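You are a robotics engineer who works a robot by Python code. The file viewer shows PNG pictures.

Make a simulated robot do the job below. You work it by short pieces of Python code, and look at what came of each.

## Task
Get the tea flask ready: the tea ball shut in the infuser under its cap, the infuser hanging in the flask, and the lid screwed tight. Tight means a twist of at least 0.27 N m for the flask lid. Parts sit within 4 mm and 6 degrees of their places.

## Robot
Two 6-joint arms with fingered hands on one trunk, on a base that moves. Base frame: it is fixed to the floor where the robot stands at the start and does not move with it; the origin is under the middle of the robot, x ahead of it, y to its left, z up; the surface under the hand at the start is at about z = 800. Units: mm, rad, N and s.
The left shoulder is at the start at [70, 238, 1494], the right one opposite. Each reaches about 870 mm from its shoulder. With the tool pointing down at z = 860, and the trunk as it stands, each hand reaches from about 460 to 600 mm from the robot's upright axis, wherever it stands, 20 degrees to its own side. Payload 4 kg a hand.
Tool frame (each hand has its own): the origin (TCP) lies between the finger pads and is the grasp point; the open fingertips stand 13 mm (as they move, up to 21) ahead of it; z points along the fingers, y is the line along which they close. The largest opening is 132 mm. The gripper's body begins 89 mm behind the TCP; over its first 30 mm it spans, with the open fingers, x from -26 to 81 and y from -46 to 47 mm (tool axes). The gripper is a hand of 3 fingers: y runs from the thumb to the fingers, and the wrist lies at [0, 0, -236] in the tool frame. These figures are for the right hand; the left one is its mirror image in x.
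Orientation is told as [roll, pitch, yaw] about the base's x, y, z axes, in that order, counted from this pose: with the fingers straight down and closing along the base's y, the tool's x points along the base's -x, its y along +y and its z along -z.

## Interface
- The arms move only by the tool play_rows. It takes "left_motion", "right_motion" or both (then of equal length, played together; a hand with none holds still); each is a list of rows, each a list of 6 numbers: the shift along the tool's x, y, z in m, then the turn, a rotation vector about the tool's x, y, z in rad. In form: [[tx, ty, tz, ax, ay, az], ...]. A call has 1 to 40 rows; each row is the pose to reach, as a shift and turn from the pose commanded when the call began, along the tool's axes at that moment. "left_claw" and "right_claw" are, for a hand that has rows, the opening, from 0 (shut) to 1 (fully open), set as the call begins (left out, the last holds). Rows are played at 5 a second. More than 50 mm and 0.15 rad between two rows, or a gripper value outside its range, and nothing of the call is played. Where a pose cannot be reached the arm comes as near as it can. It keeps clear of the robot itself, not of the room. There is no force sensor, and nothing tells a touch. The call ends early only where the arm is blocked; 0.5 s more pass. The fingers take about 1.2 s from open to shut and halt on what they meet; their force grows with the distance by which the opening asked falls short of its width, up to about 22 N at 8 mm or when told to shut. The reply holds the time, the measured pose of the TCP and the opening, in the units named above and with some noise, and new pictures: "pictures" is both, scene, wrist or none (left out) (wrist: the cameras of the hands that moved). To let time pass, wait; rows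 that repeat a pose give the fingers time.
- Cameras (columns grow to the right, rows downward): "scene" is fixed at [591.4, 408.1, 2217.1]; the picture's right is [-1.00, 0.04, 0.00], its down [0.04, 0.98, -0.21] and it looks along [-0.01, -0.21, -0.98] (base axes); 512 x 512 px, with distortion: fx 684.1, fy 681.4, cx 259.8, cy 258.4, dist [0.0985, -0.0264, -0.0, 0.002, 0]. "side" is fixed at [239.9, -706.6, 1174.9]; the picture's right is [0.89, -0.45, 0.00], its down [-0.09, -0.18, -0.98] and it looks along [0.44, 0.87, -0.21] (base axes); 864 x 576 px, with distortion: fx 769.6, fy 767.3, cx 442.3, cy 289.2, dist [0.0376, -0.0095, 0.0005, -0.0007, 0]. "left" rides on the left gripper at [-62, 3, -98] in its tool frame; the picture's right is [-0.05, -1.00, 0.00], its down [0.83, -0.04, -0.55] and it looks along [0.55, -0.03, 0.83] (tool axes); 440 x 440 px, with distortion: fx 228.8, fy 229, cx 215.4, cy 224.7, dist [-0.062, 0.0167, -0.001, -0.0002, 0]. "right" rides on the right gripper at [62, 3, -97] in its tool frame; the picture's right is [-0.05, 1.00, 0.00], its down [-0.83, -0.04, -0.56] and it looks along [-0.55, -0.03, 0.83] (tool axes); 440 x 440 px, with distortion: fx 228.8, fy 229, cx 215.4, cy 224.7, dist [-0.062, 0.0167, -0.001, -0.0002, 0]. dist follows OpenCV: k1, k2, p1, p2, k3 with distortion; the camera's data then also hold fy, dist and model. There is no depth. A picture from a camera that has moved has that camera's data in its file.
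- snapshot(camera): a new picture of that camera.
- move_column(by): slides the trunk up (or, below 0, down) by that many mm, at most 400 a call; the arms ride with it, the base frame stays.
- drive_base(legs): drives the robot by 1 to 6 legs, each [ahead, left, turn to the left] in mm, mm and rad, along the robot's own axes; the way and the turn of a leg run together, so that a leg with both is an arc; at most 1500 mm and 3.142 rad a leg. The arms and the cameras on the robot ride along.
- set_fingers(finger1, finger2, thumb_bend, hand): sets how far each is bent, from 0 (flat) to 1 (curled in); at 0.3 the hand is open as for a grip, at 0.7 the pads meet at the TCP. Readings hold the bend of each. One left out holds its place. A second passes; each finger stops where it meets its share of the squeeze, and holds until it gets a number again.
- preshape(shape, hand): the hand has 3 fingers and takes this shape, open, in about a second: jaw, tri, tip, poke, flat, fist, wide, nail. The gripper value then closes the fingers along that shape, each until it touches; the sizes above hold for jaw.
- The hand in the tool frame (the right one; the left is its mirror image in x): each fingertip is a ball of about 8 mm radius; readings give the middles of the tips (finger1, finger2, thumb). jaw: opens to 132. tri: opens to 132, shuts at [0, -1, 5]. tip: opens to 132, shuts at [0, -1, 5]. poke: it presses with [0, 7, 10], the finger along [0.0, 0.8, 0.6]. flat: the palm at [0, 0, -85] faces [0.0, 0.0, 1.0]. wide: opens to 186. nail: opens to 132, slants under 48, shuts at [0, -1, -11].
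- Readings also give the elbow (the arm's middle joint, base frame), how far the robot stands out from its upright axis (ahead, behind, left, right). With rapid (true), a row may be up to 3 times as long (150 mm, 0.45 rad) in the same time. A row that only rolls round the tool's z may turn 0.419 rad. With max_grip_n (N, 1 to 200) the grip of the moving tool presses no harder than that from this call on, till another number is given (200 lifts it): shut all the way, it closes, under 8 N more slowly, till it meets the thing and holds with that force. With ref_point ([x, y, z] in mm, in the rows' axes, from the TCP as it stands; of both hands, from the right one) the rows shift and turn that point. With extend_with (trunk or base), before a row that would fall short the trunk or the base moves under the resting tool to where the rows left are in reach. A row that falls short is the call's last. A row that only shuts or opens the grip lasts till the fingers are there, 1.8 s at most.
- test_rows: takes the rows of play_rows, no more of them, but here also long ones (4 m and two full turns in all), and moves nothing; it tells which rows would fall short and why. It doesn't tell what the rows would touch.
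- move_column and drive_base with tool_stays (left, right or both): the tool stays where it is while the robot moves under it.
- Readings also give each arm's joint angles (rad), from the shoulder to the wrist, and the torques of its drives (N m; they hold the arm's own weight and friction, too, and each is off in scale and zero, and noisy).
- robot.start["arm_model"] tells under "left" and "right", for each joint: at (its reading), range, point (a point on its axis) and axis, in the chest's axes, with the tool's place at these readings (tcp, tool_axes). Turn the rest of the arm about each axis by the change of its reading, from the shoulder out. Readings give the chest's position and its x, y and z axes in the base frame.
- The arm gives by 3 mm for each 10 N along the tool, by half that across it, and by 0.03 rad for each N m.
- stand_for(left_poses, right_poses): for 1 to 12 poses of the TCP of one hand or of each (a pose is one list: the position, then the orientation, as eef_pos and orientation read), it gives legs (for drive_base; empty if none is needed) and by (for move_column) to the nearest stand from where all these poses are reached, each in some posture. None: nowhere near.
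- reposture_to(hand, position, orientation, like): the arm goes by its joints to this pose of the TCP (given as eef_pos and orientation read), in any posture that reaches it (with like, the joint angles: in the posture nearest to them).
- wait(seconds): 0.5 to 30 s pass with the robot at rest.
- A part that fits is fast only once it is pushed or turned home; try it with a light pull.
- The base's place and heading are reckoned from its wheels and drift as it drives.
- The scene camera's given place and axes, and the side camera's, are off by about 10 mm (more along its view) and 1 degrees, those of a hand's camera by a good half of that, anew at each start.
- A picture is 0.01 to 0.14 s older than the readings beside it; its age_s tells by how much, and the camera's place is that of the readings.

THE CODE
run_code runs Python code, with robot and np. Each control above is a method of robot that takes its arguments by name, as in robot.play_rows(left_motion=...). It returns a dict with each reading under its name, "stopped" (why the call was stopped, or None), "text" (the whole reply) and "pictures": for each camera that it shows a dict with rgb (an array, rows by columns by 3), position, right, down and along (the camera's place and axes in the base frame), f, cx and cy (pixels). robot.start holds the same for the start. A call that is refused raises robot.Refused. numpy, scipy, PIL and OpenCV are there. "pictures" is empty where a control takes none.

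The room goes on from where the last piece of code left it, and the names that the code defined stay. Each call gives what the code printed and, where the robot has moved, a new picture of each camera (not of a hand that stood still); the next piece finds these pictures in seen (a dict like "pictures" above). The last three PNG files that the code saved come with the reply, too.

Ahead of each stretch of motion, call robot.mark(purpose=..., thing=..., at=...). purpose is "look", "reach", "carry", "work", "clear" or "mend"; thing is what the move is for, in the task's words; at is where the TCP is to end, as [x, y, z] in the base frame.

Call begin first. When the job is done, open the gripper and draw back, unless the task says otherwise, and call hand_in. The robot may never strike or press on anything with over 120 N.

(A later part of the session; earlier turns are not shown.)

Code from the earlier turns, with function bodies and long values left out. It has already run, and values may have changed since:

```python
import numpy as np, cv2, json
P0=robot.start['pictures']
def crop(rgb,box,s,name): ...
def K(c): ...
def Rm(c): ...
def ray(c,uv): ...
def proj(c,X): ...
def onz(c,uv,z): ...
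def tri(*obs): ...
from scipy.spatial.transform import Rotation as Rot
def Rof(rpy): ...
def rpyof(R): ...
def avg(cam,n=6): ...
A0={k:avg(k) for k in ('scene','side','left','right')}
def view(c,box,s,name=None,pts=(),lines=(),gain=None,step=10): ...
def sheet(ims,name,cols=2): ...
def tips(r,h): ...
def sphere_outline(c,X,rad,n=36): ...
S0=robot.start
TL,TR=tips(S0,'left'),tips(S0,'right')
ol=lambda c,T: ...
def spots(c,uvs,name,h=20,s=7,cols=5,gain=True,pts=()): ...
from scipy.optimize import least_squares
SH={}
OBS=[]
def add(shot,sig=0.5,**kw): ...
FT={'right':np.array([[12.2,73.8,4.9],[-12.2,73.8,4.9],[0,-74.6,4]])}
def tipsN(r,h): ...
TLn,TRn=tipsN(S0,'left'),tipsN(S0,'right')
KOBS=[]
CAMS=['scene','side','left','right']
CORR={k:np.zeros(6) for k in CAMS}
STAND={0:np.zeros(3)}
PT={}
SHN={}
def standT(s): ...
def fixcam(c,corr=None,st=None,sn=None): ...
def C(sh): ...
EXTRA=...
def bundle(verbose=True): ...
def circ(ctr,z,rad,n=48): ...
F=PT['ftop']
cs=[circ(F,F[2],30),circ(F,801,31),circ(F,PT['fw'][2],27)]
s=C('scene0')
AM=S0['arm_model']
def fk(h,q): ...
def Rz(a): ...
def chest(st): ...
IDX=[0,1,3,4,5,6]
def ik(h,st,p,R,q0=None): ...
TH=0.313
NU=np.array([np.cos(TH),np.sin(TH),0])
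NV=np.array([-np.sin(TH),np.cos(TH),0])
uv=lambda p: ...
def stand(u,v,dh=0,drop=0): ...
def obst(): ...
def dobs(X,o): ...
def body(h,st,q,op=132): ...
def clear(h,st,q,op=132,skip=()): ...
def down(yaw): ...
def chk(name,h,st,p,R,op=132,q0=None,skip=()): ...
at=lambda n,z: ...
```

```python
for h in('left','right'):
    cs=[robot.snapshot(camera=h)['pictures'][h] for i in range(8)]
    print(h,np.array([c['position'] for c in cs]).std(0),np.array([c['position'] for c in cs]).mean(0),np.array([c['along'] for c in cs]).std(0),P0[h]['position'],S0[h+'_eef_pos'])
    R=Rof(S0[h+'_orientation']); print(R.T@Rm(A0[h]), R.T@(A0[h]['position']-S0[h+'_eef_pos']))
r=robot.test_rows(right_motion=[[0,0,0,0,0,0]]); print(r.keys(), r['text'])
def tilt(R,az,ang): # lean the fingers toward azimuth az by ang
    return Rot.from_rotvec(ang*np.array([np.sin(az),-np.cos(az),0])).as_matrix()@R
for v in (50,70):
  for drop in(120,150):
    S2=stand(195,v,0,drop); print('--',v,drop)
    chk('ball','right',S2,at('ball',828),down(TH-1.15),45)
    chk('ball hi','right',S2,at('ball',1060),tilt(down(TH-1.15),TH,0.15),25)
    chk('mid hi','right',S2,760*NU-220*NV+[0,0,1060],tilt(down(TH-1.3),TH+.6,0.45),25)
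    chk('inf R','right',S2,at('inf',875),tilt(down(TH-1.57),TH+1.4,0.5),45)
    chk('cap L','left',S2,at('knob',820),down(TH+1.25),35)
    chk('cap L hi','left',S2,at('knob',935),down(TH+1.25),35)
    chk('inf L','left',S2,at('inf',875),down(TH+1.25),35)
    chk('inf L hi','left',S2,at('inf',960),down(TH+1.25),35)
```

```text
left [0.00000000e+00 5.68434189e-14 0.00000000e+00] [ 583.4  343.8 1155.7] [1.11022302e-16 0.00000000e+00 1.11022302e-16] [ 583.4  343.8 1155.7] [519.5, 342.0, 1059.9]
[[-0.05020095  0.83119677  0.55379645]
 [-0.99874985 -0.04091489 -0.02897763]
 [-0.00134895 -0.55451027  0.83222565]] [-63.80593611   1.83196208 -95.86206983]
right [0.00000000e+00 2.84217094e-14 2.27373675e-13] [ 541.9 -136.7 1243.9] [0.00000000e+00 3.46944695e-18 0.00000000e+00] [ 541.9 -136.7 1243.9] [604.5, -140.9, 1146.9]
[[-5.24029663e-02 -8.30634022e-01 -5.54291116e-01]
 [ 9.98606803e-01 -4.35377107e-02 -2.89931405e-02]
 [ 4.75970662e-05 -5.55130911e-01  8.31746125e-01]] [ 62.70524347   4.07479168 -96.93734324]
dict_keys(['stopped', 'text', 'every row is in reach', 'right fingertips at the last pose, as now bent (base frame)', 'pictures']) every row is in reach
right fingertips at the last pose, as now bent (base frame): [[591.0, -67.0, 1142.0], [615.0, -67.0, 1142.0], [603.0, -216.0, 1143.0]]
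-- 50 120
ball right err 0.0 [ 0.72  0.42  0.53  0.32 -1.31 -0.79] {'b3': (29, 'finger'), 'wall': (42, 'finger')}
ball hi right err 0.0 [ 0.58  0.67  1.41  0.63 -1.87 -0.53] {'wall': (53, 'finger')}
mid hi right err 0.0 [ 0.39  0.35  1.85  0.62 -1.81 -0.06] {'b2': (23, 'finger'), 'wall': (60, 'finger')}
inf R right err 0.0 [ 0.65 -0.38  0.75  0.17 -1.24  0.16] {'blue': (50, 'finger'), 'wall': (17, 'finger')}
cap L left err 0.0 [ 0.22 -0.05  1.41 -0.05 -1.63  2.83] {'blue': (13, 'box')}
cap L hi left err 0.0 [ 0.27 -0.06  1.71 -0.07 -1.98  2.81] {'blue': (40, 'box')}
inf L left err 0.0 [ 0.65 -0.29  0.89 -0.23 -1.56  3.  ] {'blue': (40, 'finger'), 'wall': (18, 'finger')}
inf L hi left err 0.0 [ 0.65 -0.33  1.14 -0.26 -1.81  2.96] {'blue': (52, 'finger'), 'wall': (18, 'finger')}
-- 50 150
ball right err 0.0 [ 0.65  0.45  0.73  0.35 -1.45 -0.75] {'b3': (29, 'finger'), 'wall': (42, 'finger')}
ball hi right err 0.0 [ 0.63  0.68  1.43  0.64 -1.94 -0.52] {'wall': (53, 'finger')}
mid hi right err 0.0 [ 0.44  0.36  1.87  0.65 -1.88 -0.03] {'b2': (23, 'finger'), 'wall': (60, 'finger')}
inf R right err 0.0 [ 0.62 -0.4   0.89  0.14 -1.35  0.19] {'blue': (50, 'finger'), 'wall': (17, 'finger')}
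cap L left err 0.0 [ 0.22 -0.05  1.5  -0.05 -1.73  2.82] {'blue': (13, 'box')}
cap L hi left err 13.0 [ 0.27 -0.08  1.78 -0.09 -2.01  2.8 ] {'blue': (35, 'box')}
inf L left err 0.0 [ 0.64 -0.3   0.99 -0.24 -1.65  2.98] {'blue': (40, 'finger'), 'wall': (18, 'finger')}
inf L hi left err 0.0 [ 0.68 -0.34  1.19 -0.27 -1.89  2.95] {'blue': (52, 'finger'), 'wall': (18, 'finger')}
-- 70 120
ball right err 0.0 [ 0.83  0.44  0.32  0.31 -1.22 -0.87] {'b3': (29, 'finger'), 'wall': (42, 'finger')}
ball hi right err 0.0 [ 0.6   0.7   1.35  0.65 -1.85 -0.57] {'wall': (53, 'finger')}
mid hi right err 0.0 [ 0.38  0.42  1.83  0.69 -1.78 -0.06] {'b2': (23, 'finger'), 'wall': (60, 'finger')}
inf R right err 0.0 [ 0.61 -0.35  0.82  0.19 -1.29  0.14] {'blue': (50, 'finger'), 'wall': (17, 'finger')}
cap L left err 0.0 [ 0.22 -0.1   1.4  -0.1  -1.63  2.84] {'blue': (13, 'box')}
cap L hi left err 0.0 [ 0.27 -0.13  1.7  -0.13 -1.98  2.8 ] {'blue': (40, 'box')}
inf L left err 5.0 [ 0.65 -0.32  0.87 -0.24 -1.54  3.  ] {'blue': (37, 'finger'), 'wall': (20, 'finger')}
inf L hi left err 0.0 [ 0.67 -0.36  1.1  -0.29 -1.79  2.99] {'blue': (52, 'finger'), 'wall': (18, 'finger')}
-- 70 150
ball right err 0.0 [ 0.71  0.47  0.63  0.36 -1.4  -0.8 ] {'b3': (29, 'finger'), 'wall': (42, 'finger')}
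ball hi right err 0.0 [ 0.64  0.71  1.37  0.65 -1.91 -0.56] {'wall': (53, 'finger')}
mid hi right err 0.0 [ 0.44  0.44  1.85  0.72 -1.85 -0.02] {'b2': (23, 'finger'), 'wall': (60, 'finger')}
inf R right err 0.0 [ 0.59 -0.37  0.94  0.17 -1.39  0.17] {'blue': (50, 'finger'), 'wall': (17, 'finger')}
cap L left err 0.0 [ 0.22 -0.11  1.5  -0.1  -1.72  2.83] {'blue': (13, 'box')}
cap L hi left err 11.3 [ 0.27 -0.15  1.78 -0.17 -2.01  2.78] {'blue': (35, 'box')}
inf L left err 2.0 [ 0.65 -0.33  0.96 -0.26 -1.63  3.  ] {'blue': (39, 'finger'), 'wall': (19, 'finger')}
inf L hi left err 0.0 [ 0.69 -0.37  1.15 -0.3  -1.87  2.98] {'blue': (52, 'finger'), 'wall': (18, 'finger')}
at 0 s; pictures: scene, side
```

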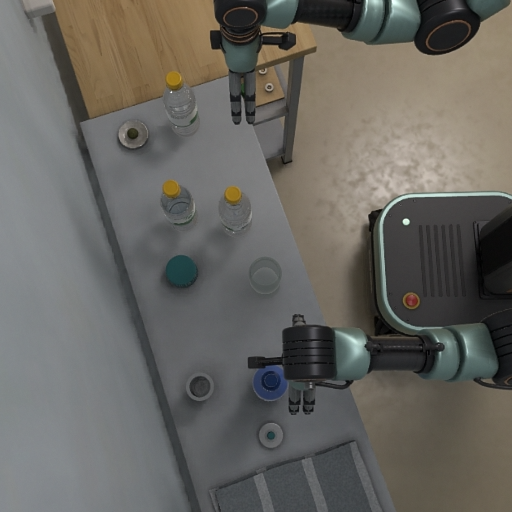

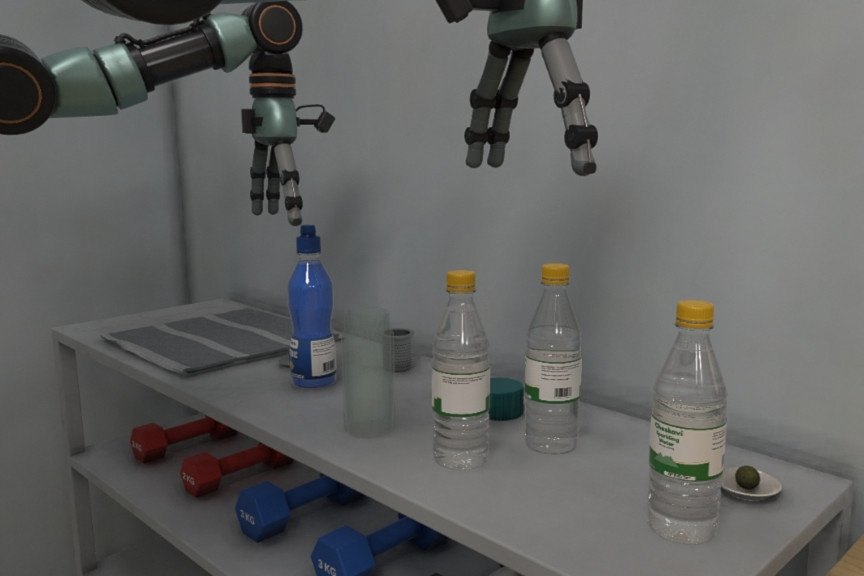

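```python
LAST=dict(S0); CMD={}; LOG=[]
def meas(h,r=None):
    r=LAST if r is None else r; return np.array(r[h+'_eef_pos'],float),Rof(r[h+'_orientation'])
CMD['left']=(np.array([520.2,341.5,1059.]),down(0)); CMD['right']=(np.array([604.2,-140.4,1146.9]),down(0))
def curstand(r=None):
    r=LAST if r is None else r; x,y,a=r['robot x, y, heading']; cp=np.array(r['chest position'])
    b=cp-Rz(a)@[5,1.5,0]; return (b[0],b[1],a,1491-cp[2])
def dense(p0,R0_,wps,blend=40):
    P=[np.r_[p0,0,0,0]]; 
    for p,R in wps: P.append(np.r_[p,Rot.from_matrix(R@R0_.T).as_rotvec()*250])
    P=np.array(P); out=[P[0]]
    for i in range(1,len(P)):
        if i<len(P)-1:
            a=P[i-1]-P[i];b=P[i+1]-P[i];la,lb=np.linalg.norm(a),np.linalg.norm(b)
            bl=blend[i-1] if np.ndim(blend) else blend
            A=P[i]+a/la*min(bl,la*.5);B=P[i]+b/lb*min(bl,lb*.5)
            out+=list(np.linspace(out[-1],A,30)[1:])
            for t in np.linspace(0,1,20)[1:]: out.append((1-t)**2*A+2*t*(1-t)*P[i]+t*t*B)
        else: out+=list(np.linspace(out[-1],P[i],30)[1:])
    return np.array(out)
def plan(h,wps,v=36,w=0.125,n=None,blend=40,ramp=3,start=None):
    p0,R0_=CMD[h] if start is None else start; D=dense(p0,R0_,wps,blend); d=np.diff(D,axis=0)
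    cost=np.maximum(np.linalg.norm(d[:,:3],axis=1)/v,np.linalg.norm(d[:,3:],axis=1)/250/w)+1e-9; s=np.r_[0,np.cumsum(cost)]
    def prof(n): k=np.arange(n); return np.minimum(1,np.minimum((k+1)/(ramp+1.),(n-k)/(ramp+1.)))
    if n is None:
        n=1
        while prof(n).sum()<s[-1]: n+=1
    u=np.cumsum(prof(n)); u=u/u[-1]*s[-1]
    X=np.array([np.interp(u,s,D[:,j]) for j in range(6)]).T
    return [(x[:3],Rot.from_rotvec(x[3:]/250).as_matrix()@R0_) for x in X]
def rows(h,poses):
    p0,R0_=CMD[h]; return [list(map(float,np.r_[R0_.T@(p-p0)/1000,Rot.from_matrix(R0_.T@R).as_rotvec()])) for p,R in poses]
def audit(h,poses,op=132,st=None,skip=(),test=True,off=np.zeros(3)):
    st=curstand() if st is None else st; q=np.array(LAST[h+'_joint angles']); worst={}; em=0; Q=[]
    st=(st[0]+off[0],st[1]+off[1],st[2],st[3])
    for i,(p,R) in enumerate(poses):
        q,e=ik(h,st,p+off,R,q); em=max(em,e); Q.append(q)
        for k,v in clear(h,st,q,op,skip).items():
            if k not in worst or v[0]<worst[k][0]: worst[k]=(v[0],v[1],i)
    Q=np.array(Q)[:,IDX]
    print(h,len(poses),'rows; ik err %.1f'%em,'qmin',Q.min(0).round(2),'qmax',Q.max(0).round(2),{k:v for k,v in worst.items() if v[0]<80})
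    if test: print('  ',robot.test_rows(**{h+'_motion':rows(h,poses)})['text'][:400].split('\n')[0])
def show(r,hs=('left','right')):
    print('t',r['t'],'stopped',r['stopped'],'base',r['robot x, y, heading'],'chest',r['chest position'])
    for h in hs:
        p,R=meas(h,r); print(h,p,r[h+'_orientation'],'dev',(p-CMD[h][0]).round(1),Rot.from_matrix(R@CMD[h][1].T).as_rotvec().round(3),'w',r[h+'_grip_width'],'\n   tips',r[h+'_fingertips'],'bend',r[h+'_bend'],'\n   q',r[h+'_joint angles'],'tau',r[h+'_joint torques'])
def play(left=None,right=None,quiet=False,**kw):
    global LAST
    a={}; n=max(len(x) for x in(left,right) if x)
    for h,x in(('left',left),('right',right)):
        if x: a[h+'_motion']=rows(h,list(x)+[x[-1]]*(n-len(x)))
    r=robot.play_rows(**a,**kw); LAST=r
    for h,x in(('left',left),('right',right)):
        if x: CMD[h]=x[-1]
    LOG.append((r,dict(CMD)))
    if not quiet: show(r,[h for h,x in(('left',left),('right',right)) if x])
    return r
S2=stand(195,58,0,0); print(S2)
def to_now(p,R,st):  # pose wanted at stand st -> same pose relative to the robot as it stands at the start
    A=Rz(-st[2]); return A@(np.array(p)-[st[0],st[1],0]),A@R
YL=TH+1.1; YR=TH-1.15
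pR=to_now(at('ball',1080),down(YR),S2); pL=to_now(at('knob',1085),tilt(down(YL),TH,0.12),S2)
print(pR[0],pL[0])
mR=plan('right',[pR]); mL=plan('left',[(CMD['left'][0]+[-5,-25,22],tilt(down(0.25),0,.08)),pL],n=len(mR))
audit('right',mR); audit('left',mL)
print(robot.stand_for(right_poses=[list(at('ball',828))+[0,0,YR]],left_poses=[list(at('inf',875))+[0,0,YL]])['text'])
```

```text
(np.float64(167.66672433492622), np.float64(115.22529909180474), 0.313, 0)
[ 559.83364858 -494.25493635 1080.        ] [ 487.37763278  210.88778389 1085.        ]
right 14 rows; ik err 0.0 qmin [ 0.61 -0.2   1.04 -0.16 -2.   -1.47] qmax [ 0.74  0.53  1.33  0.42 -1.74 -0.69] {}
   every row is in reach
left 14 rows; ik err 0.0 qmin [ 0.22 -0.11  1.53 -0.11 -1.97  1.58] qmax [ 0.38  0.28  1.86  0.28 -1.9   2.64] {'blue': (44, 'finger', 0)}
   every row is in reach
legs: [[225.0, 0.0, 0.0], [0.0, 0.0, 0.262]]
by: -200.0
at 0 s; pictures: scene, side
```

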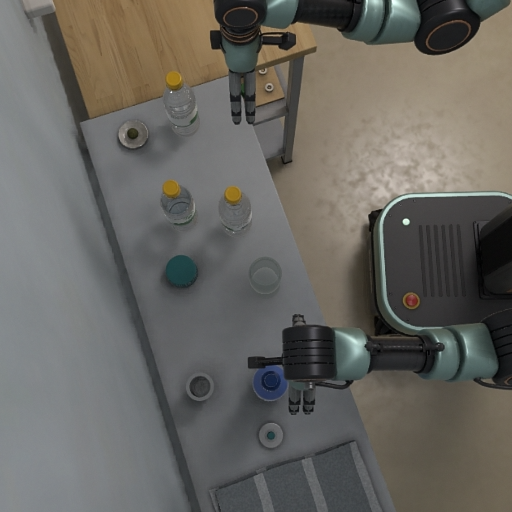

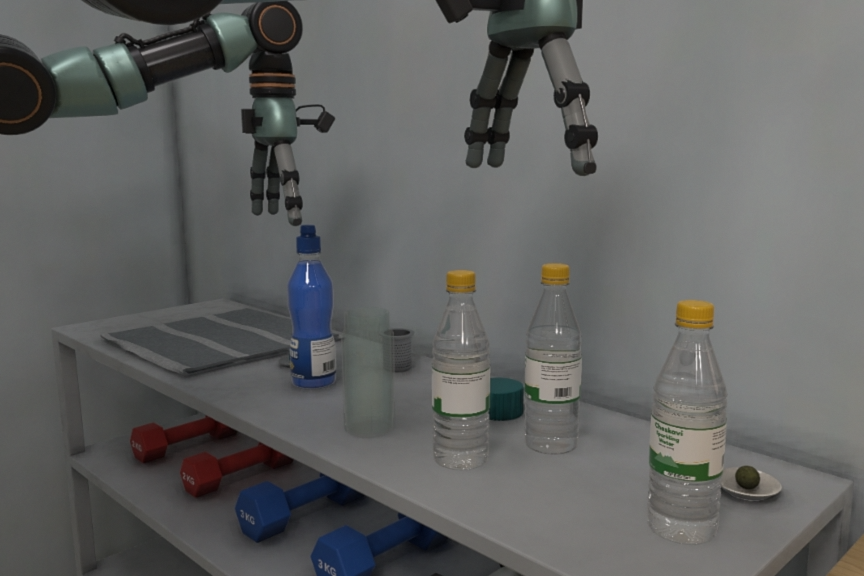

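```python
robot.mark(purpose='reach',thing='tea ball',at=[852,-183,828])
r=play(left=mL,right=mR,left_claw=0.45,right_claw=0.33)
```

```text
t 4.1 stopped None base [-3.2, 4.7, 0.0] chest [4.2, -2.0, 1494.8]
left [ 485.1  210.3 1087.2] [-0.107, -0.056, 1.102] dev [-2.3 -0.6  2.2] [ 0.002 -0.001 -0.001] w 59.2 
   tips [[-12.1, 36.9, 5.1], [12.2, 36.7, 5.2], [0.1, -38.4, 4.5]] bend [0.52, 0.52, 0.52] 
   q [0.215, -0.11, 0.0, 1.888, -0.12, -1.977, 2.632] tau [10.21, -1.33, -0.02, 5.46, -0.02, 0.17, 0.04]
right [ 558.5 -494.8 1081. ] [-0.006, -0.002, -1.151] dev [-1.3 -0.5  1. ] [-0.004  0.005 -0.001] w 44.1 
   tips [[11.9, 29.0, 4.8], [-12.8, 28.8, 5.6], [-0.4, -31.3, 3.9]] bend [0.57, 0.57, 0.57] 
   q [0.618, 0.541, 0.0, 1.084, 0.436, -1.756, -0.668] tau [14.35, 6.16, -0.44, 4.74, 0.03, -0.1, -0.09]
at 4 s; pictures: scene, right, left, side
```

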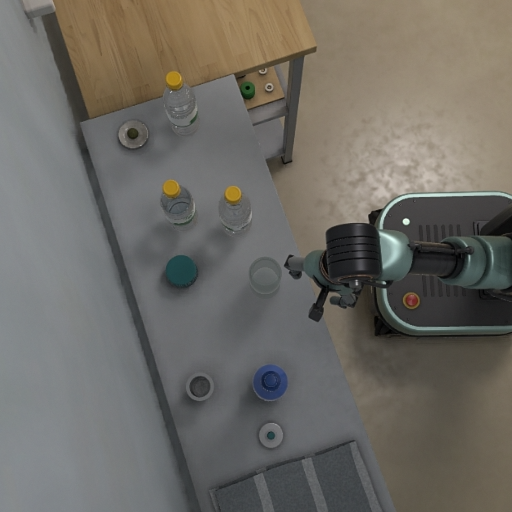

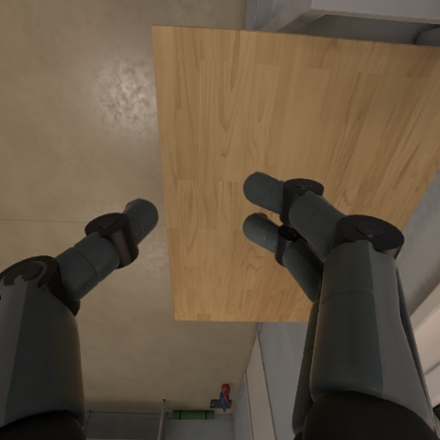

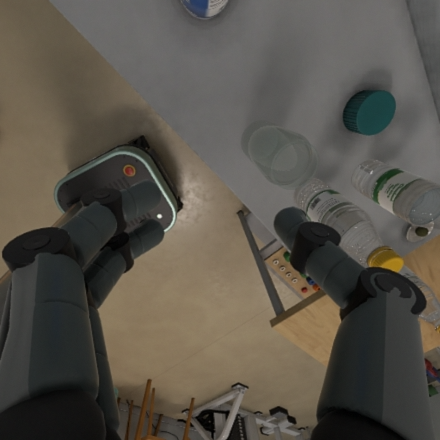

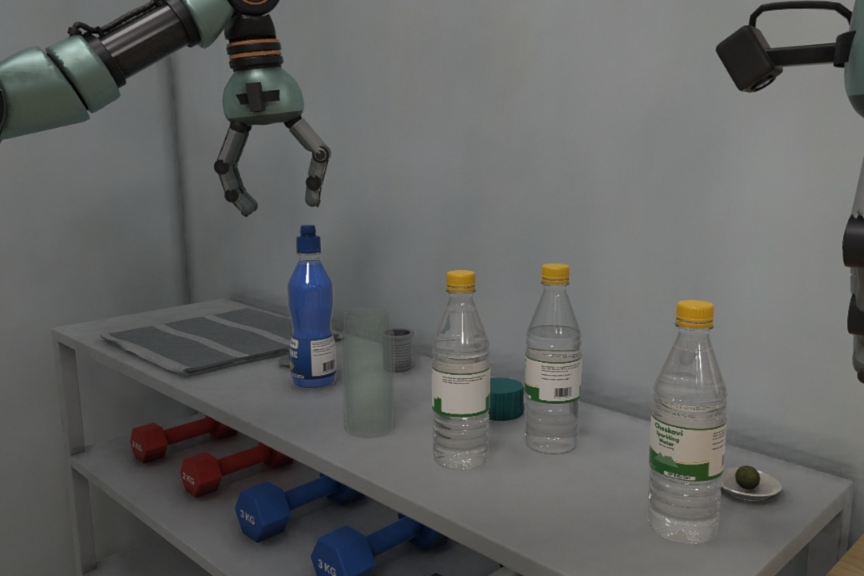

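```python
MOUNT={}
for h in('left','right'):
    c=seen[h]; p,R=meas(h); print(h,R.T@(c['position']-p),(R.T@Rm(c)).round(4))
def reg(name,cam,st,src=None):
    c=dict((seen if src is None else src)[cam]); c['name']=cam; SH[name]=(c,st)
    if cam in('left','right'): c['eef']=meas(cam); c['cmd']=CMD[cam]; c['tips']=np.array(LAST[cam+'_fingertips'])
    return c
for k in('left','right','scene','side'): reg(k+'1',k,0)
c=C('left1')
pts=[proj(c,PT[k]) for k in('lid','ball','b1','light','button','ftop','wood')]
print(np.round(pts,1))
sheet([view(c,(335,80,405,150),7,gain=True,pts=pts),view(c,(235,115,325,205),6,gain=True,pts=pts),view(c,(360,210,440,290),6,gain=True,pts=pts),view(c,(115,155,185,230),7,gain=True,pts=pts)],'a.png')
def tipsS(sh):
    c=SH[sh][0]; p,R=c['eef']; return p+c['tips']@R.T
sheet([view(C('left1'),(100,165,330,275),5,gain=True,lines=ol(C('left1'),tipsS('left1'))),view(C('right1'),(100,155,330,265),5,gain=True,lines=ol(C('right1'),tipsS('right1')))],'b.png',1)
view(C('side1'),(190,60,350,230),6,'c.png',gain=True,lines=ol(C('side1'),tipsS('left1')))
```

```text
left [-62.29568314   2.3043235  -96.86391462] [[-0.0517  0.8303  0.5548]
 [-0.9987 -0.0438 -0.0275]
 [ 0.0015 -0.5554  0.8315]]
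right [ 63.36924475   4.46301392 -96.95545537] [[-4.990e-02 -8.310e-01 -5.539e-01]
 [ 9.987e-01 -4.120e-02 -2.800e-02]
 [ 5.000e-04 -5.547e-01  8.321e-01]]
[[374.2 111.2]
 [420.5 229. ]
 [391.1 264.4]
 [158.2 216.6]
 [127.7 171. ]
 [294.4 160.2]
 [270.7 324.3]]
at 4 s; pictures: a.png, b.png, c.png
```

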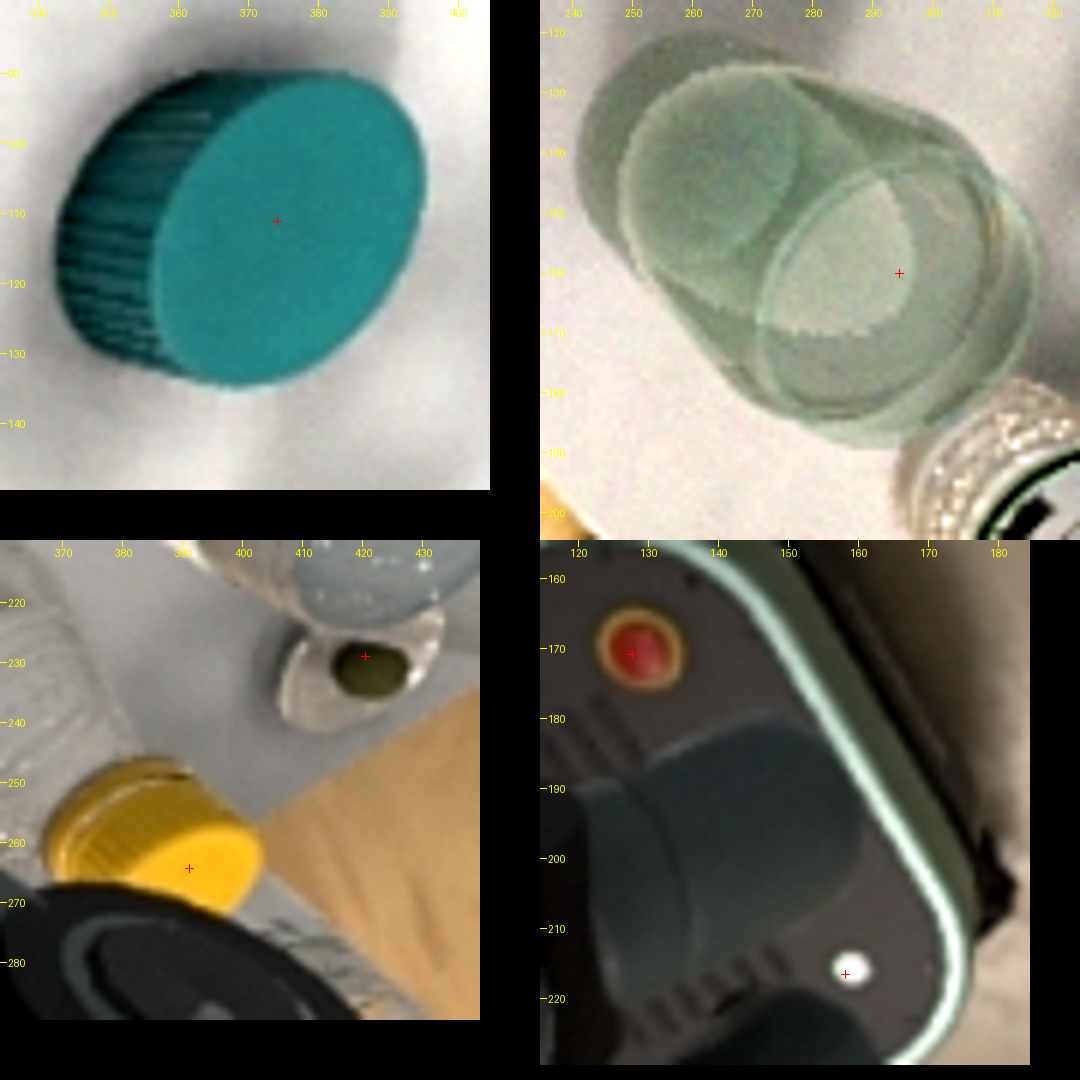

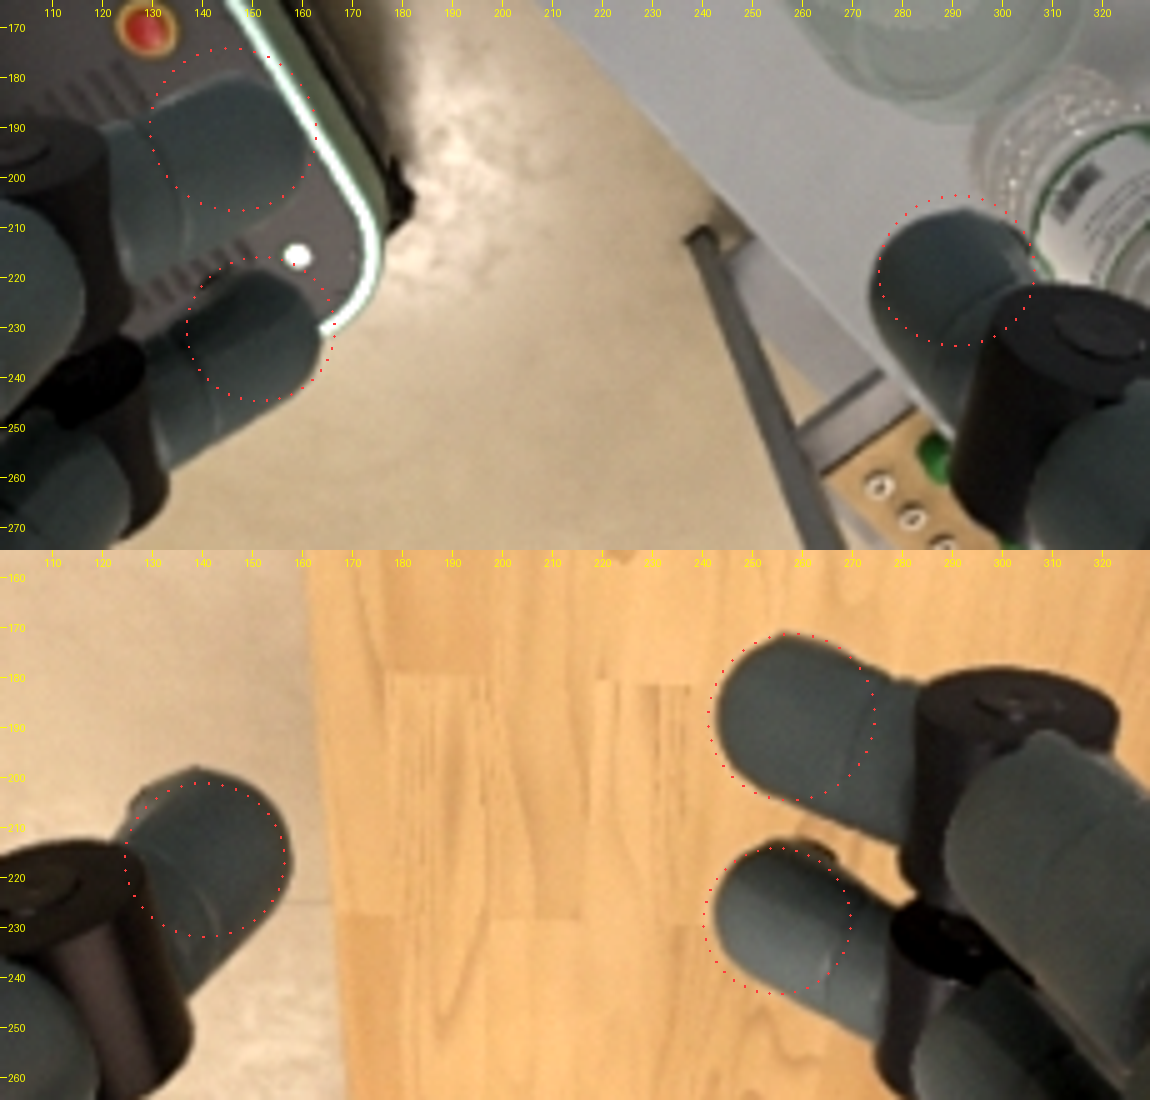

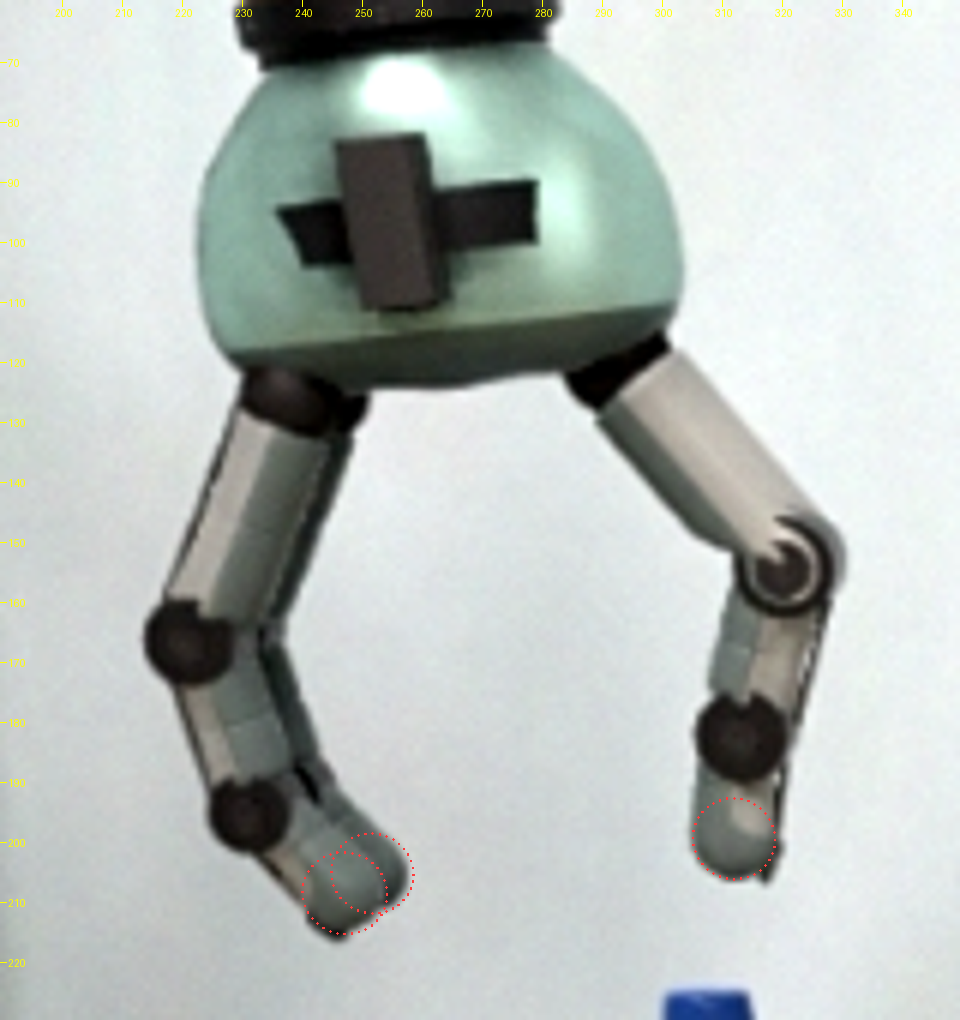

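```python
robot.mark(purpose='reach',thing='tea ball',at=[852,-183,828])
def rebase(r):
    global LAST
    LAST=r
    for h in('left','right'): CMD[h]=meas(h,r)
    show(r)
r=robot.drive_base(legs=[[184.4,88,0.313]]); rebase(r); print(r['text'][:200]); print(uv(np.array(r['robot x, y, heading'])),r['stands out'])
```

```text
t 6.2 stopped None base [164.7, 110.5, 0.305] chest [169.5, 113.6, 1493.1]
left [ 564.7  459.8 1086.2] [-0.105, -0.054, 1.411] dev [0. 0. 0.] [0. 0. 0.] w 59.2 
   tips [[-12.1, 36.9, 5.1], [12.2, 36.7, 5.2], [0.1, -38.4, 4.5]] bend [0.52, 0.52, 0.52] 
   q [0.216, -0.108, 0.0, 1.887, -0.119, -1.977, 2.634] tau [9.79, -2.3, 0.0, 5.75, -0.09, 0.04, -0.02]
right [ 847.2 -189.5 1080.9] [-0.002, 0.001, -0.842] dev [0. 0. 0.] [0. 0. 0.] w 44.1 
   tips [[12.4, 29.9, 4.7], [-12.1, 30.0, 4.8], [-0.4, -31.3, 3.9]] bend [0.57, 0.57, 0.57] 
   q [0.618, 0.543, 0.0, 1.084, 0.445, -1.754, -0.668] tau [13.45, 7.47, -0.51, 5.16, 0.1, -0.23, -0.04]
t: 6.2
left_eef_pos: [564.7, 459.8, 1086.2]
left_orientation: [-0.105, -0.054, 1.411]
left_grip_width: 59.2
left_shape: jaw
left_bend: [0.52, 0.52, 0.52]
left_fingertips: [[-12.1, 36.9, 5.1], [12.2, 3
[190.72242963  54.4177805 ] [629.0, 266.0, 299.0, 538.0]
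at 6 s; pictures: scene, right, left, side
```

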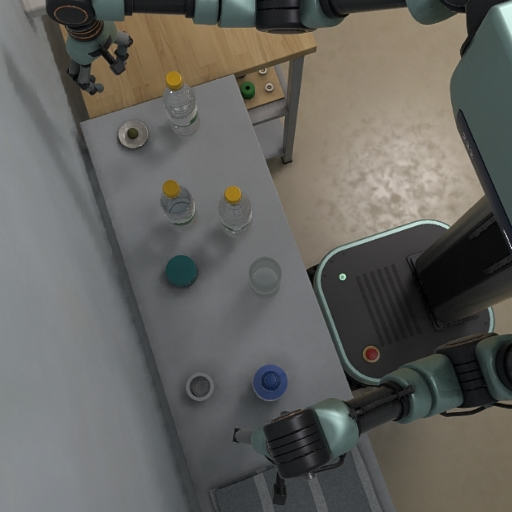

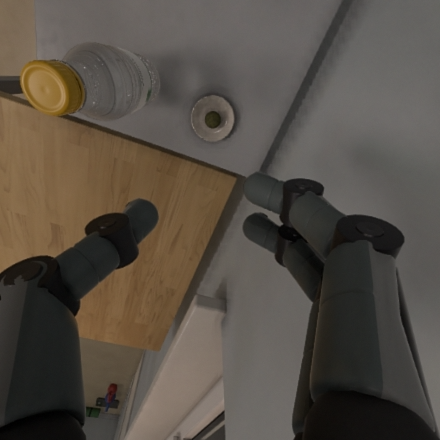

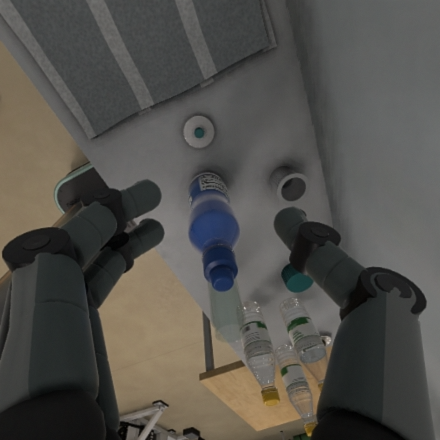

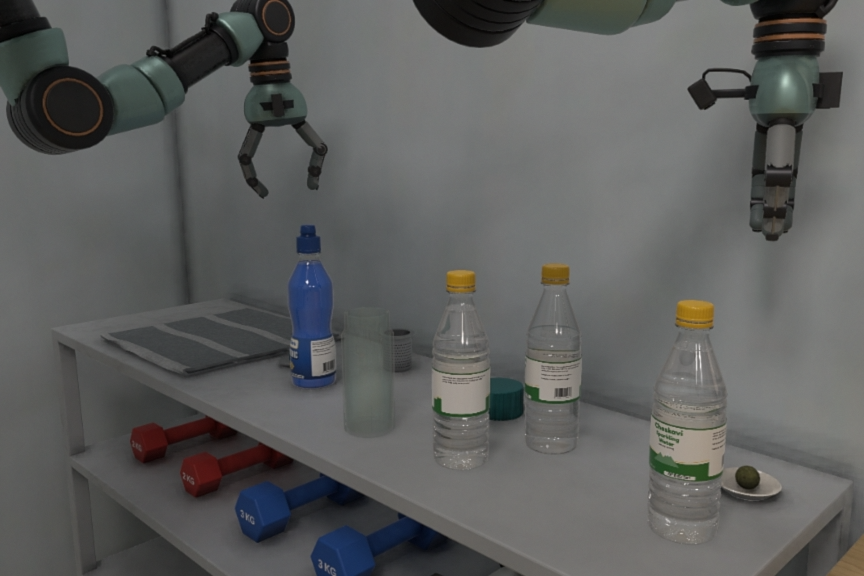

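```python
def orth(R): U,_,V=np.linalg.svd(R); return U@V
MR={'right':orth(np.array([[-.0505,-.831,-.5545],[.9987,-.042,-.028],[0,-.555,.832]]))}
MR['left']=orth(np.array([[-.0505,.831,.5545],[-.9987,-.042,-.028],[0,-.555,.832]]))
MP={'left':np.array([-62.4,3,-97.3]),'right':np.array([62.4,3,-97.3])}
def fuse(c,eefs):
    h=c['name']; R1=orth(Rm(c))@MR[h].T; Rs=[R1]+[e[1] for e in eefs]; R=Rot.from_matrix(Rs).mean().as_matrix()
    p=np.mean([np.array(c['position'])-R@MP[h]]+[e[0] for e in eefs],0); Rc=R@MR[h]
    c.update(position=p+R@MP[h],right=Rc[:,0],down=Rc[:,1],along=Rc[:,2],tcp=(p,R))
def reg(name,cam,st,src=None):
    c=dict((seen if src is None else src)[cam]); c['name']=cam; SH[name]=(c,st)
    if cam in('left','right'): c['eef']=meas(cam); c['cmd']=CMD[cam]; c['tips']=np.array(LAST[cam+'_fingertips']); fuse(c,[c['eef']])
    return c
for h in('left','right'):
    # keep hand-camera fingertip observations in the tool frame
    c=SH[h+'0'][0]; fuse(c,[meas(h,S0)]); p,R=c['tcp']; j=0
    for i,k in enumerate(KOBS):
        if k[0]==h+'0': KOBS[i]=(k[0],p+R@FT[h][j],0,k[3],k[4]); j+=1
    c=SH[h+'1'][0]; fuse(c,[c['eef']])
def tipobs(sh,T,uvs,sg=1.5):
    p,R=SH[sh][0]['tcp']
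    for t,u in zip(T,uvs):
        if u is not None: KOBS.append((sh,p+R@np.array(t),SH[sh][1],np.array(u,float),sg))
tipobs('left1',[(-12.2,36.8,5),(12.2,36.8,5),(0,-38.4,4.3)],[(145,195.5),(149.5,232.3),(288.5,221)])
tipobs('right1',[(12.2,29.4,5),(-12.2,29.4,5),(0,-31.2,4.1)],[(258.7,188),(256.3,226.8),(142.8,214.5)])
add('left1',lid=(375.7,112.3,.7),ball=(421.3,231,.7),light=(159,215.7),button=(128.8,170),ftop=(293.8,164.2,1))
STAND[1]=np.zeros(3)
for k in('left','right','scene','side'): reg(k+'2',k,1)
bundle(False)
c=C('left2'); pts=[proj(c,PT[k]) for k in PT]
c2=C('right2'); pts2=[proj(c2,PT[k]) for k in PT]
sheet([view(c,(u-25,v-25,u+25,v+25),7,gain=True,pts=pts) for u,v in[(199,132),(289,185),(222,275),(296,280),(270,396),(92,138)]]+[view(c2,(u-25,v-25,u+25,v+25),7,gain=True,pts=pts2) for u,v in[(213,119),(243,178)]]+[view(c2,(10,45,97,132),4,gain=True,pts=pts2)],'a.png',3)
T2=[tipsS('left2'),tipsS('right2')]
sheet([view(C('side2'),(230,140,340,210),7,gain=True,lines=ol(C('side2'),T2[0])),view(C('side2'),(730,180,820,250),7,gain=True,lines=ol(C('side2'),T2[1])),view(C('scene2'),(60,45,140,105),8,gain=True,lines=ol(C('scene2'),T2[1])),view(C('scene2'),(225,405,305,465),8,gain=True,lines=ol(C('scene2'),T2[0]))],'b.png')
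```

```text
at 6 s; pictures: a.png, b.png
```

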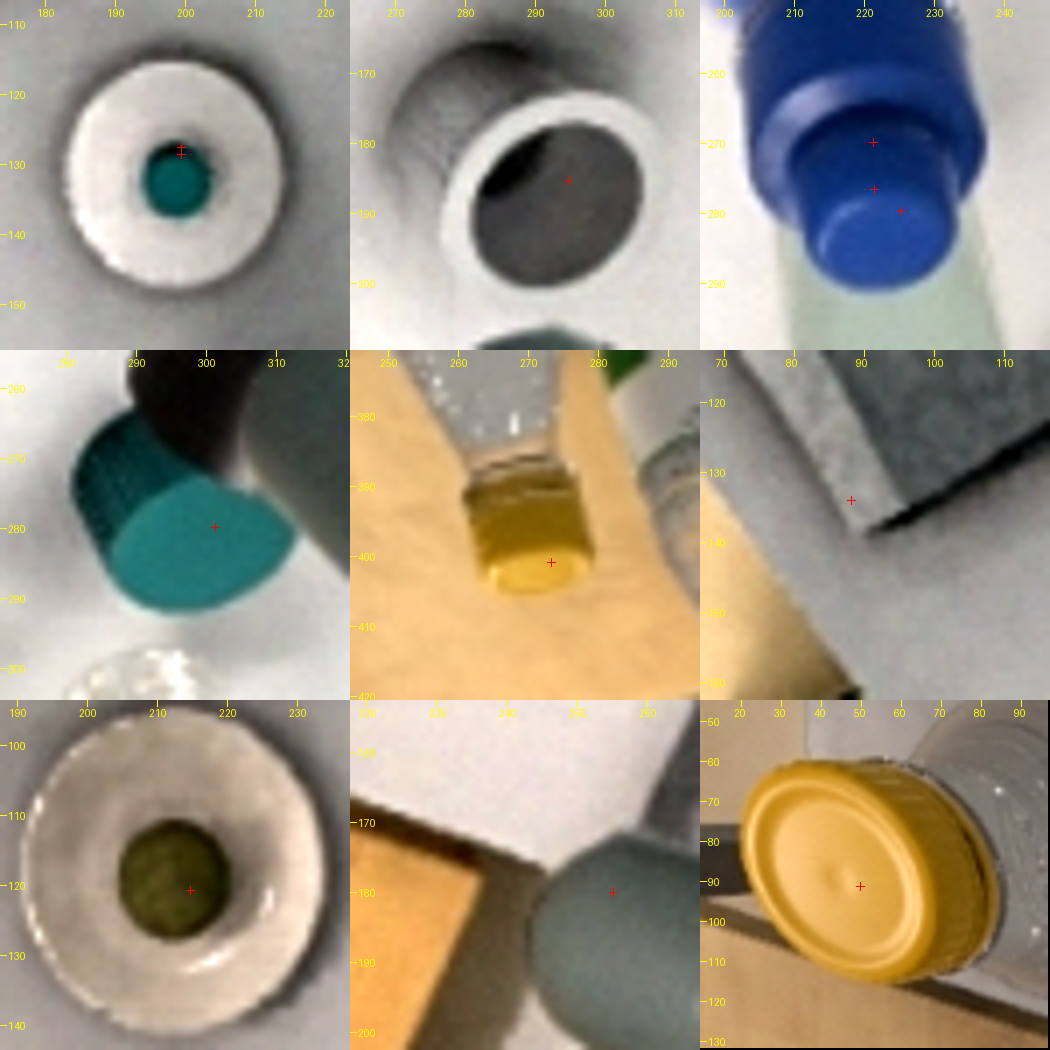

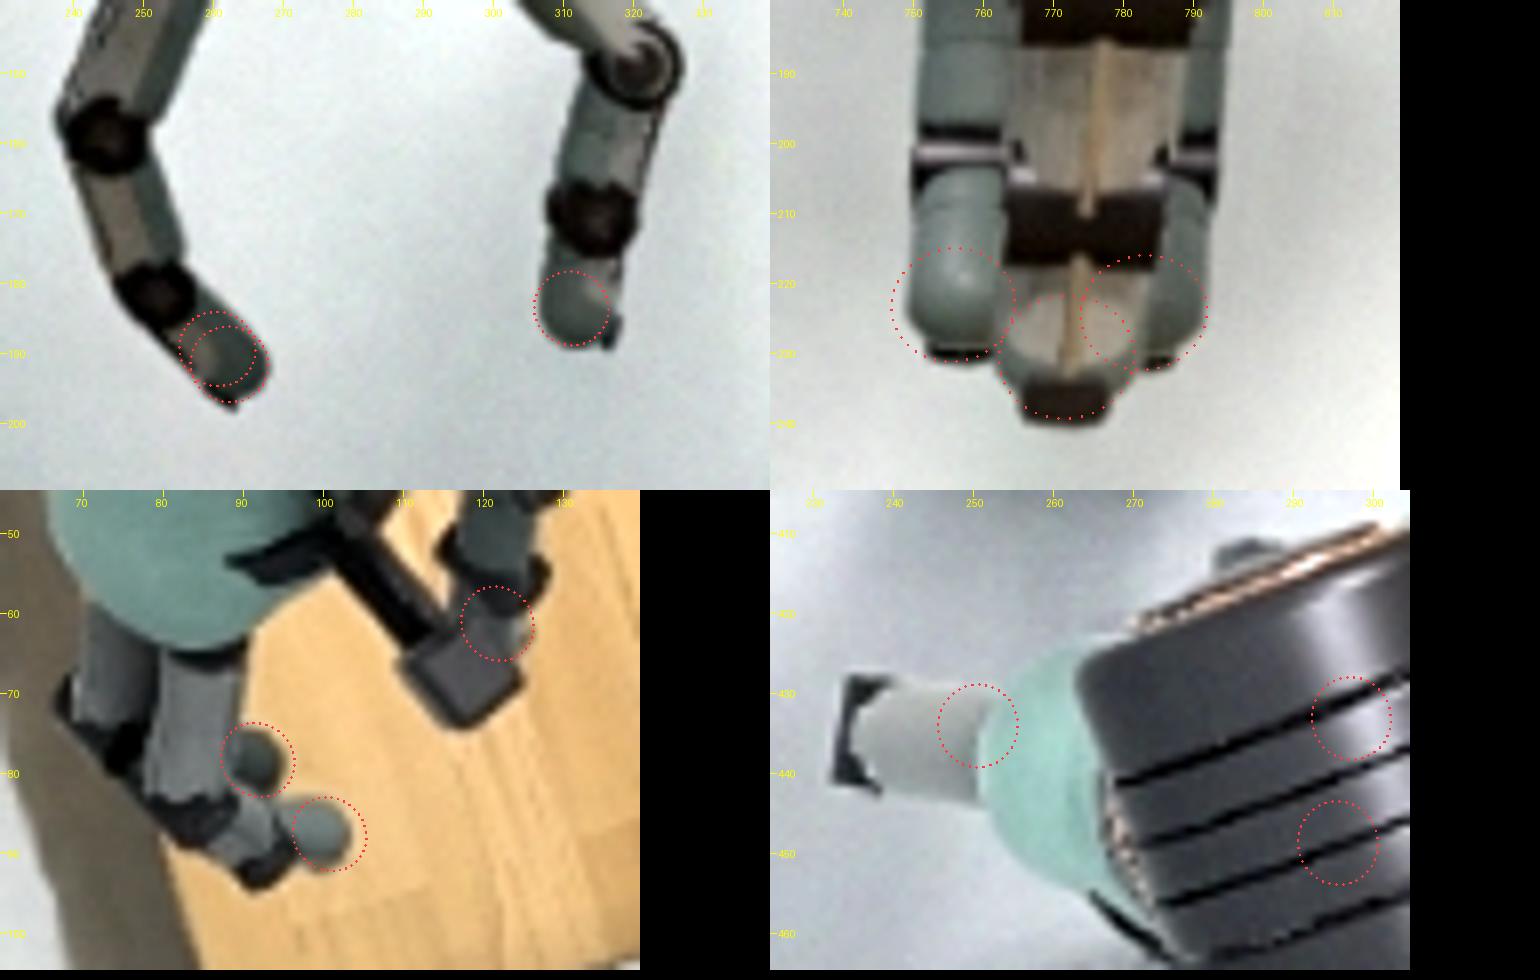

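```python
add('left2',disc=(198.4,131.3),knob=(198.7,132.9),inf=(293,188.5),blue=(222.5,284.6),lid=(299.5,281.8,1),b1=(271,402.2,.7),towel=(89.3,138.7,1))
add('right2',ball=(212.3,119.1),b3=(44.8,88.7,.7))
for X,u in zip([T2[0][2],T2[1][1],T2[1][0],T2[1][2]],[(311.7,183.7),None,None,(771.8,230.5)]):
    if u: KOBS.append(('side2',X,1,np.array(u),1.))
for X in T2[1][:2]:
    p=proj(C('scene2'),X); KOBS.append(('scene2',X,1,p+[-1.2,-.2],.8))
    p=proj(C('side2'),X); KOBS.append(('side2',X,1,p+[.7,-.5],1.))
bundle()
def W(p,st): Rz_,t=standT(STAND[st]); return Rz_@np.array(p)+t      # odometry -> true
def O(p,st): Rz_,t=standT(STAND[st]); return Rz_.T@(np.array(p)-t)  # true -> odometry
st=curstand()
for h in('left','right'):
    for d in(65,130): print(h,d,clear(h,(st[0],st[1],st[2],st[3]+d),np.array(LAST[h+'_joint angles']),60))
robot.mark(purpose='reach',thing='tea ball',at=[852,-183,828])
r=robot.move_column(by=-130); rebase(r)
```

```text
scene0 {'b3': [-0.4, -0.1], 'b2': [-0.0, -0.0], 'b1': [0.4, -0.0], 'ball': [0.2, -0.1], 'cbr': [-0.0, 0.2], 'lid': [-0.3, 0.1], 'ftop': [-0.1, -0.5], 'inf': [0.1, 0.1], 'knob': [0.0, -0.1], 'disc': [-0.1, -0.2], 'blue': [0.0, -0.2], 'light': [-0.1, -0.1], 'button': [0.0, 0.2], 'towel': [-0.6, -0.3], 'wood': [-0.0, -0.1]}
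side0 {'b3': [-0.2, 0.0], 'b2': [-0.0, 0.0], 'b1': [-0.2, 0.2], 'ball': [-0.0, -0.0], 'cbr': [0.2, -0.2], 'lid': [-0.3, -0.2], 'ftop': [-0.8, 0.1], 'inf': [0.2, -0.0], 'blue': [0.4, -0.1], 'towel': [-0.2, -1.1]}
left0 {'knob': [-0.1, -0.4], 'disc': [0.1, 0.3], 'light': [-0.1, 0.1], 'button': [0.1, -0.1], 'towel': [0.7, -0.6], 'blue': [-0.1, 0.5]}
right0 {'b3': [0.1, -0.1], 'b1': [-0.1, 0.9], 'ball': [0.1, -0.2], 'cbr': [-0.2, -0.6], 'wood': [0.1, -0.0]}
left1 {'lid': [-0.2, 0.4], 'ball': [-0.1, 0.1], 'light': [-0.0, -0.0], 'button': [0.1, 0.2], 'ftop': [0.5, -1.1]}
left2 {'disc': [-0.0, 0.1], 'knob': [-0.2, -0.2], 'inf': [-0.1, 0.0], 'blue': [0.1, -0.2], 'lid': [0.4, -0.0], 'b1': [0.5, 0.3], 'towel': [-0.9, -0.5]}
right2 {'ball': [0.2, 0.2], 'b3': [-0.1, 0.2]}
 tip side0 [-0.1  0.3]; tip side0 [-0.9  0.4]; tip side0 [0.4 0.1]; tip side0 [-0.7  0.2]; tip side0 [0.5 0.1]; tip side0 [ 1.4 -0.5]; tip scene0 [-0.2  0.4]; tip scene0 [0.3 0.5]; tip scene0 [-0.1  1.1]; tip scene0 [ 0.7 -0.4]; tip scene0 [ 0.2 -0.5]; tip left0 [ 0.  -2.3]; tip left0 [0.2 0.3]; tip left0 [-0.6  0.7]; tip right0 [-0.3 -1.5]; tip right0 [-0.5  0.5]; tip right0 [-0.2  0.6]; tip left1 [-0.2 -1.6]; tip left1 [0.3 1.2]; tip left1 [0.2 1.8]; tip right1 [ 0.9 -2.1]; tip right1 [0.8 0.4]; tip right1 [-1.4  0.1]; tip side2 [0.6 0. ]; tip side2 [ 0.6 -0.4]; tip scene2 [-0.1  0.7]; tip side2 [-0.1  0.1]; tip scene2 [-0.1  0.6]; tip side2 [-0.1  0.1];
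cost 24.839635613748797 116
scene [  0.6  -3.7 -18.8   4.4   0.3  -6.7]
side [-3.   6.   5.8 -7.4  0.3 11. ]
left [ 1.1 -6.3 -8.9 -0.1 -1.3 -1.4]
right [-3.9 10.4  7.5  6.1  2.1  1.5]
stand 1 [ 2.3  3.1 -1.2]
b1 [ 629.    24.6 1016.8] [0.7 0.9 0.6]
b2 [ 743.7   11.1 1017.5] [0.9 1.  0.7]
b3 [ 739.3 -205.3 1018.1] [0.9 0.8 0.6]
ball [ 852.3 -180.3  816.8] [1.2 1.1 1.1]
blue [ 567.6  365.6 1034.3] [0.6 0.6 0.8]
button [139.8 115.1 234.9] [ 5.7  3.2 14.3]
cbr [ 970.9 -214.   800.4] [2.  1.6 1.5]
disc [567.1 465.4 806.1] [0.8 0.9 2.8]
ftop [572.2 161.  950.4] [0.8 1.  1.1]
inf [704.1 369.6 857.5] [0.9 1.  1.1]
knob [566.9 465.2 817.3] [0.8 0.9 2.7]
lid [745.5 131.2 837. ] [1.1 1.  1.3]
light [ 139.5 -125.   235.5] [ 5.3  5.1 12.7]
towel [399.4 479.  809.2] [1.5 1.4 2.7]
wood [ 437.7 -419.5  744.5] [ 4.6 13.9 23.9]
left 65 {'b1': (388, 'box'), 'b2': (425, 'finger'), 'b3': (630, 'finger'), 'blue': (68, 'finger'), 'flask': (263, 'finger'), 'wall': (129, 'finger')}
left 130 {'b1': (373, 'box'), 'b2': (414, 'finger'), 'b3': (615, 'box'), 'blue': (44, 'box'), 'flask': (243, 'box'), 'wall': (129, 'finger')}
right 65 {'b1': (226, 'cam'), 'b2': (161, 'cam'), 'b3': (47, 'finger'), 'blue': (526, 'cam'), 'flask': (369, 'cam'), 'wall': (49, 'finger')}
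right 130 {'b1': (200, 'fore'), 'b2': (130, 'cam'), 'b3': (32, 'finger'), 'blue': (509, 'upper'), 'flask': (336, 'fore'), 'wall': (49, 'finger')}
t 8.4 stopped None base [164.7, 110.5, 0.305] chest [167.1, 110.8, 1367.1]
left [561.7 458.4 958.2] [-0.107, -0.056, 1.41] dev [0. 0. 0.] [0. 0. 0.] w 59.2 
   tips [[-12.1, 36.9, 5.1], [12.2, 36.7, 5.2], [0.1, -38.4, 4.5]] bend [0.52, 0.52, 0.52] 
   q [0.215, -0.106, 0.0, 1.883, -0.117, -1.972, 2.634] tau [10.08, -1.15, 0.01, 5.15, 0.02, 0.23, 0.05]
right [ 845.2 -191.   951.9] [0.002, 0.0, -0.846] dev [0. 0. 0.] [0. 0. 0.] w 44.1 
   tips [[12.4, 29.9, 4.7], [-12.1, 30.0, 4.8], [-0.4, -31.3, 3.9]] bend [0.57, 0.57, 0.57] 
   q [0.618, 0.541, 0.0, 1.08, 0.443, -1.751, -0.668] tau [13.55, 6.25, -0.49, 4.83, 0.02, -0.01, -0.11]
at 8 s; pictures: scene, right, left, side
```

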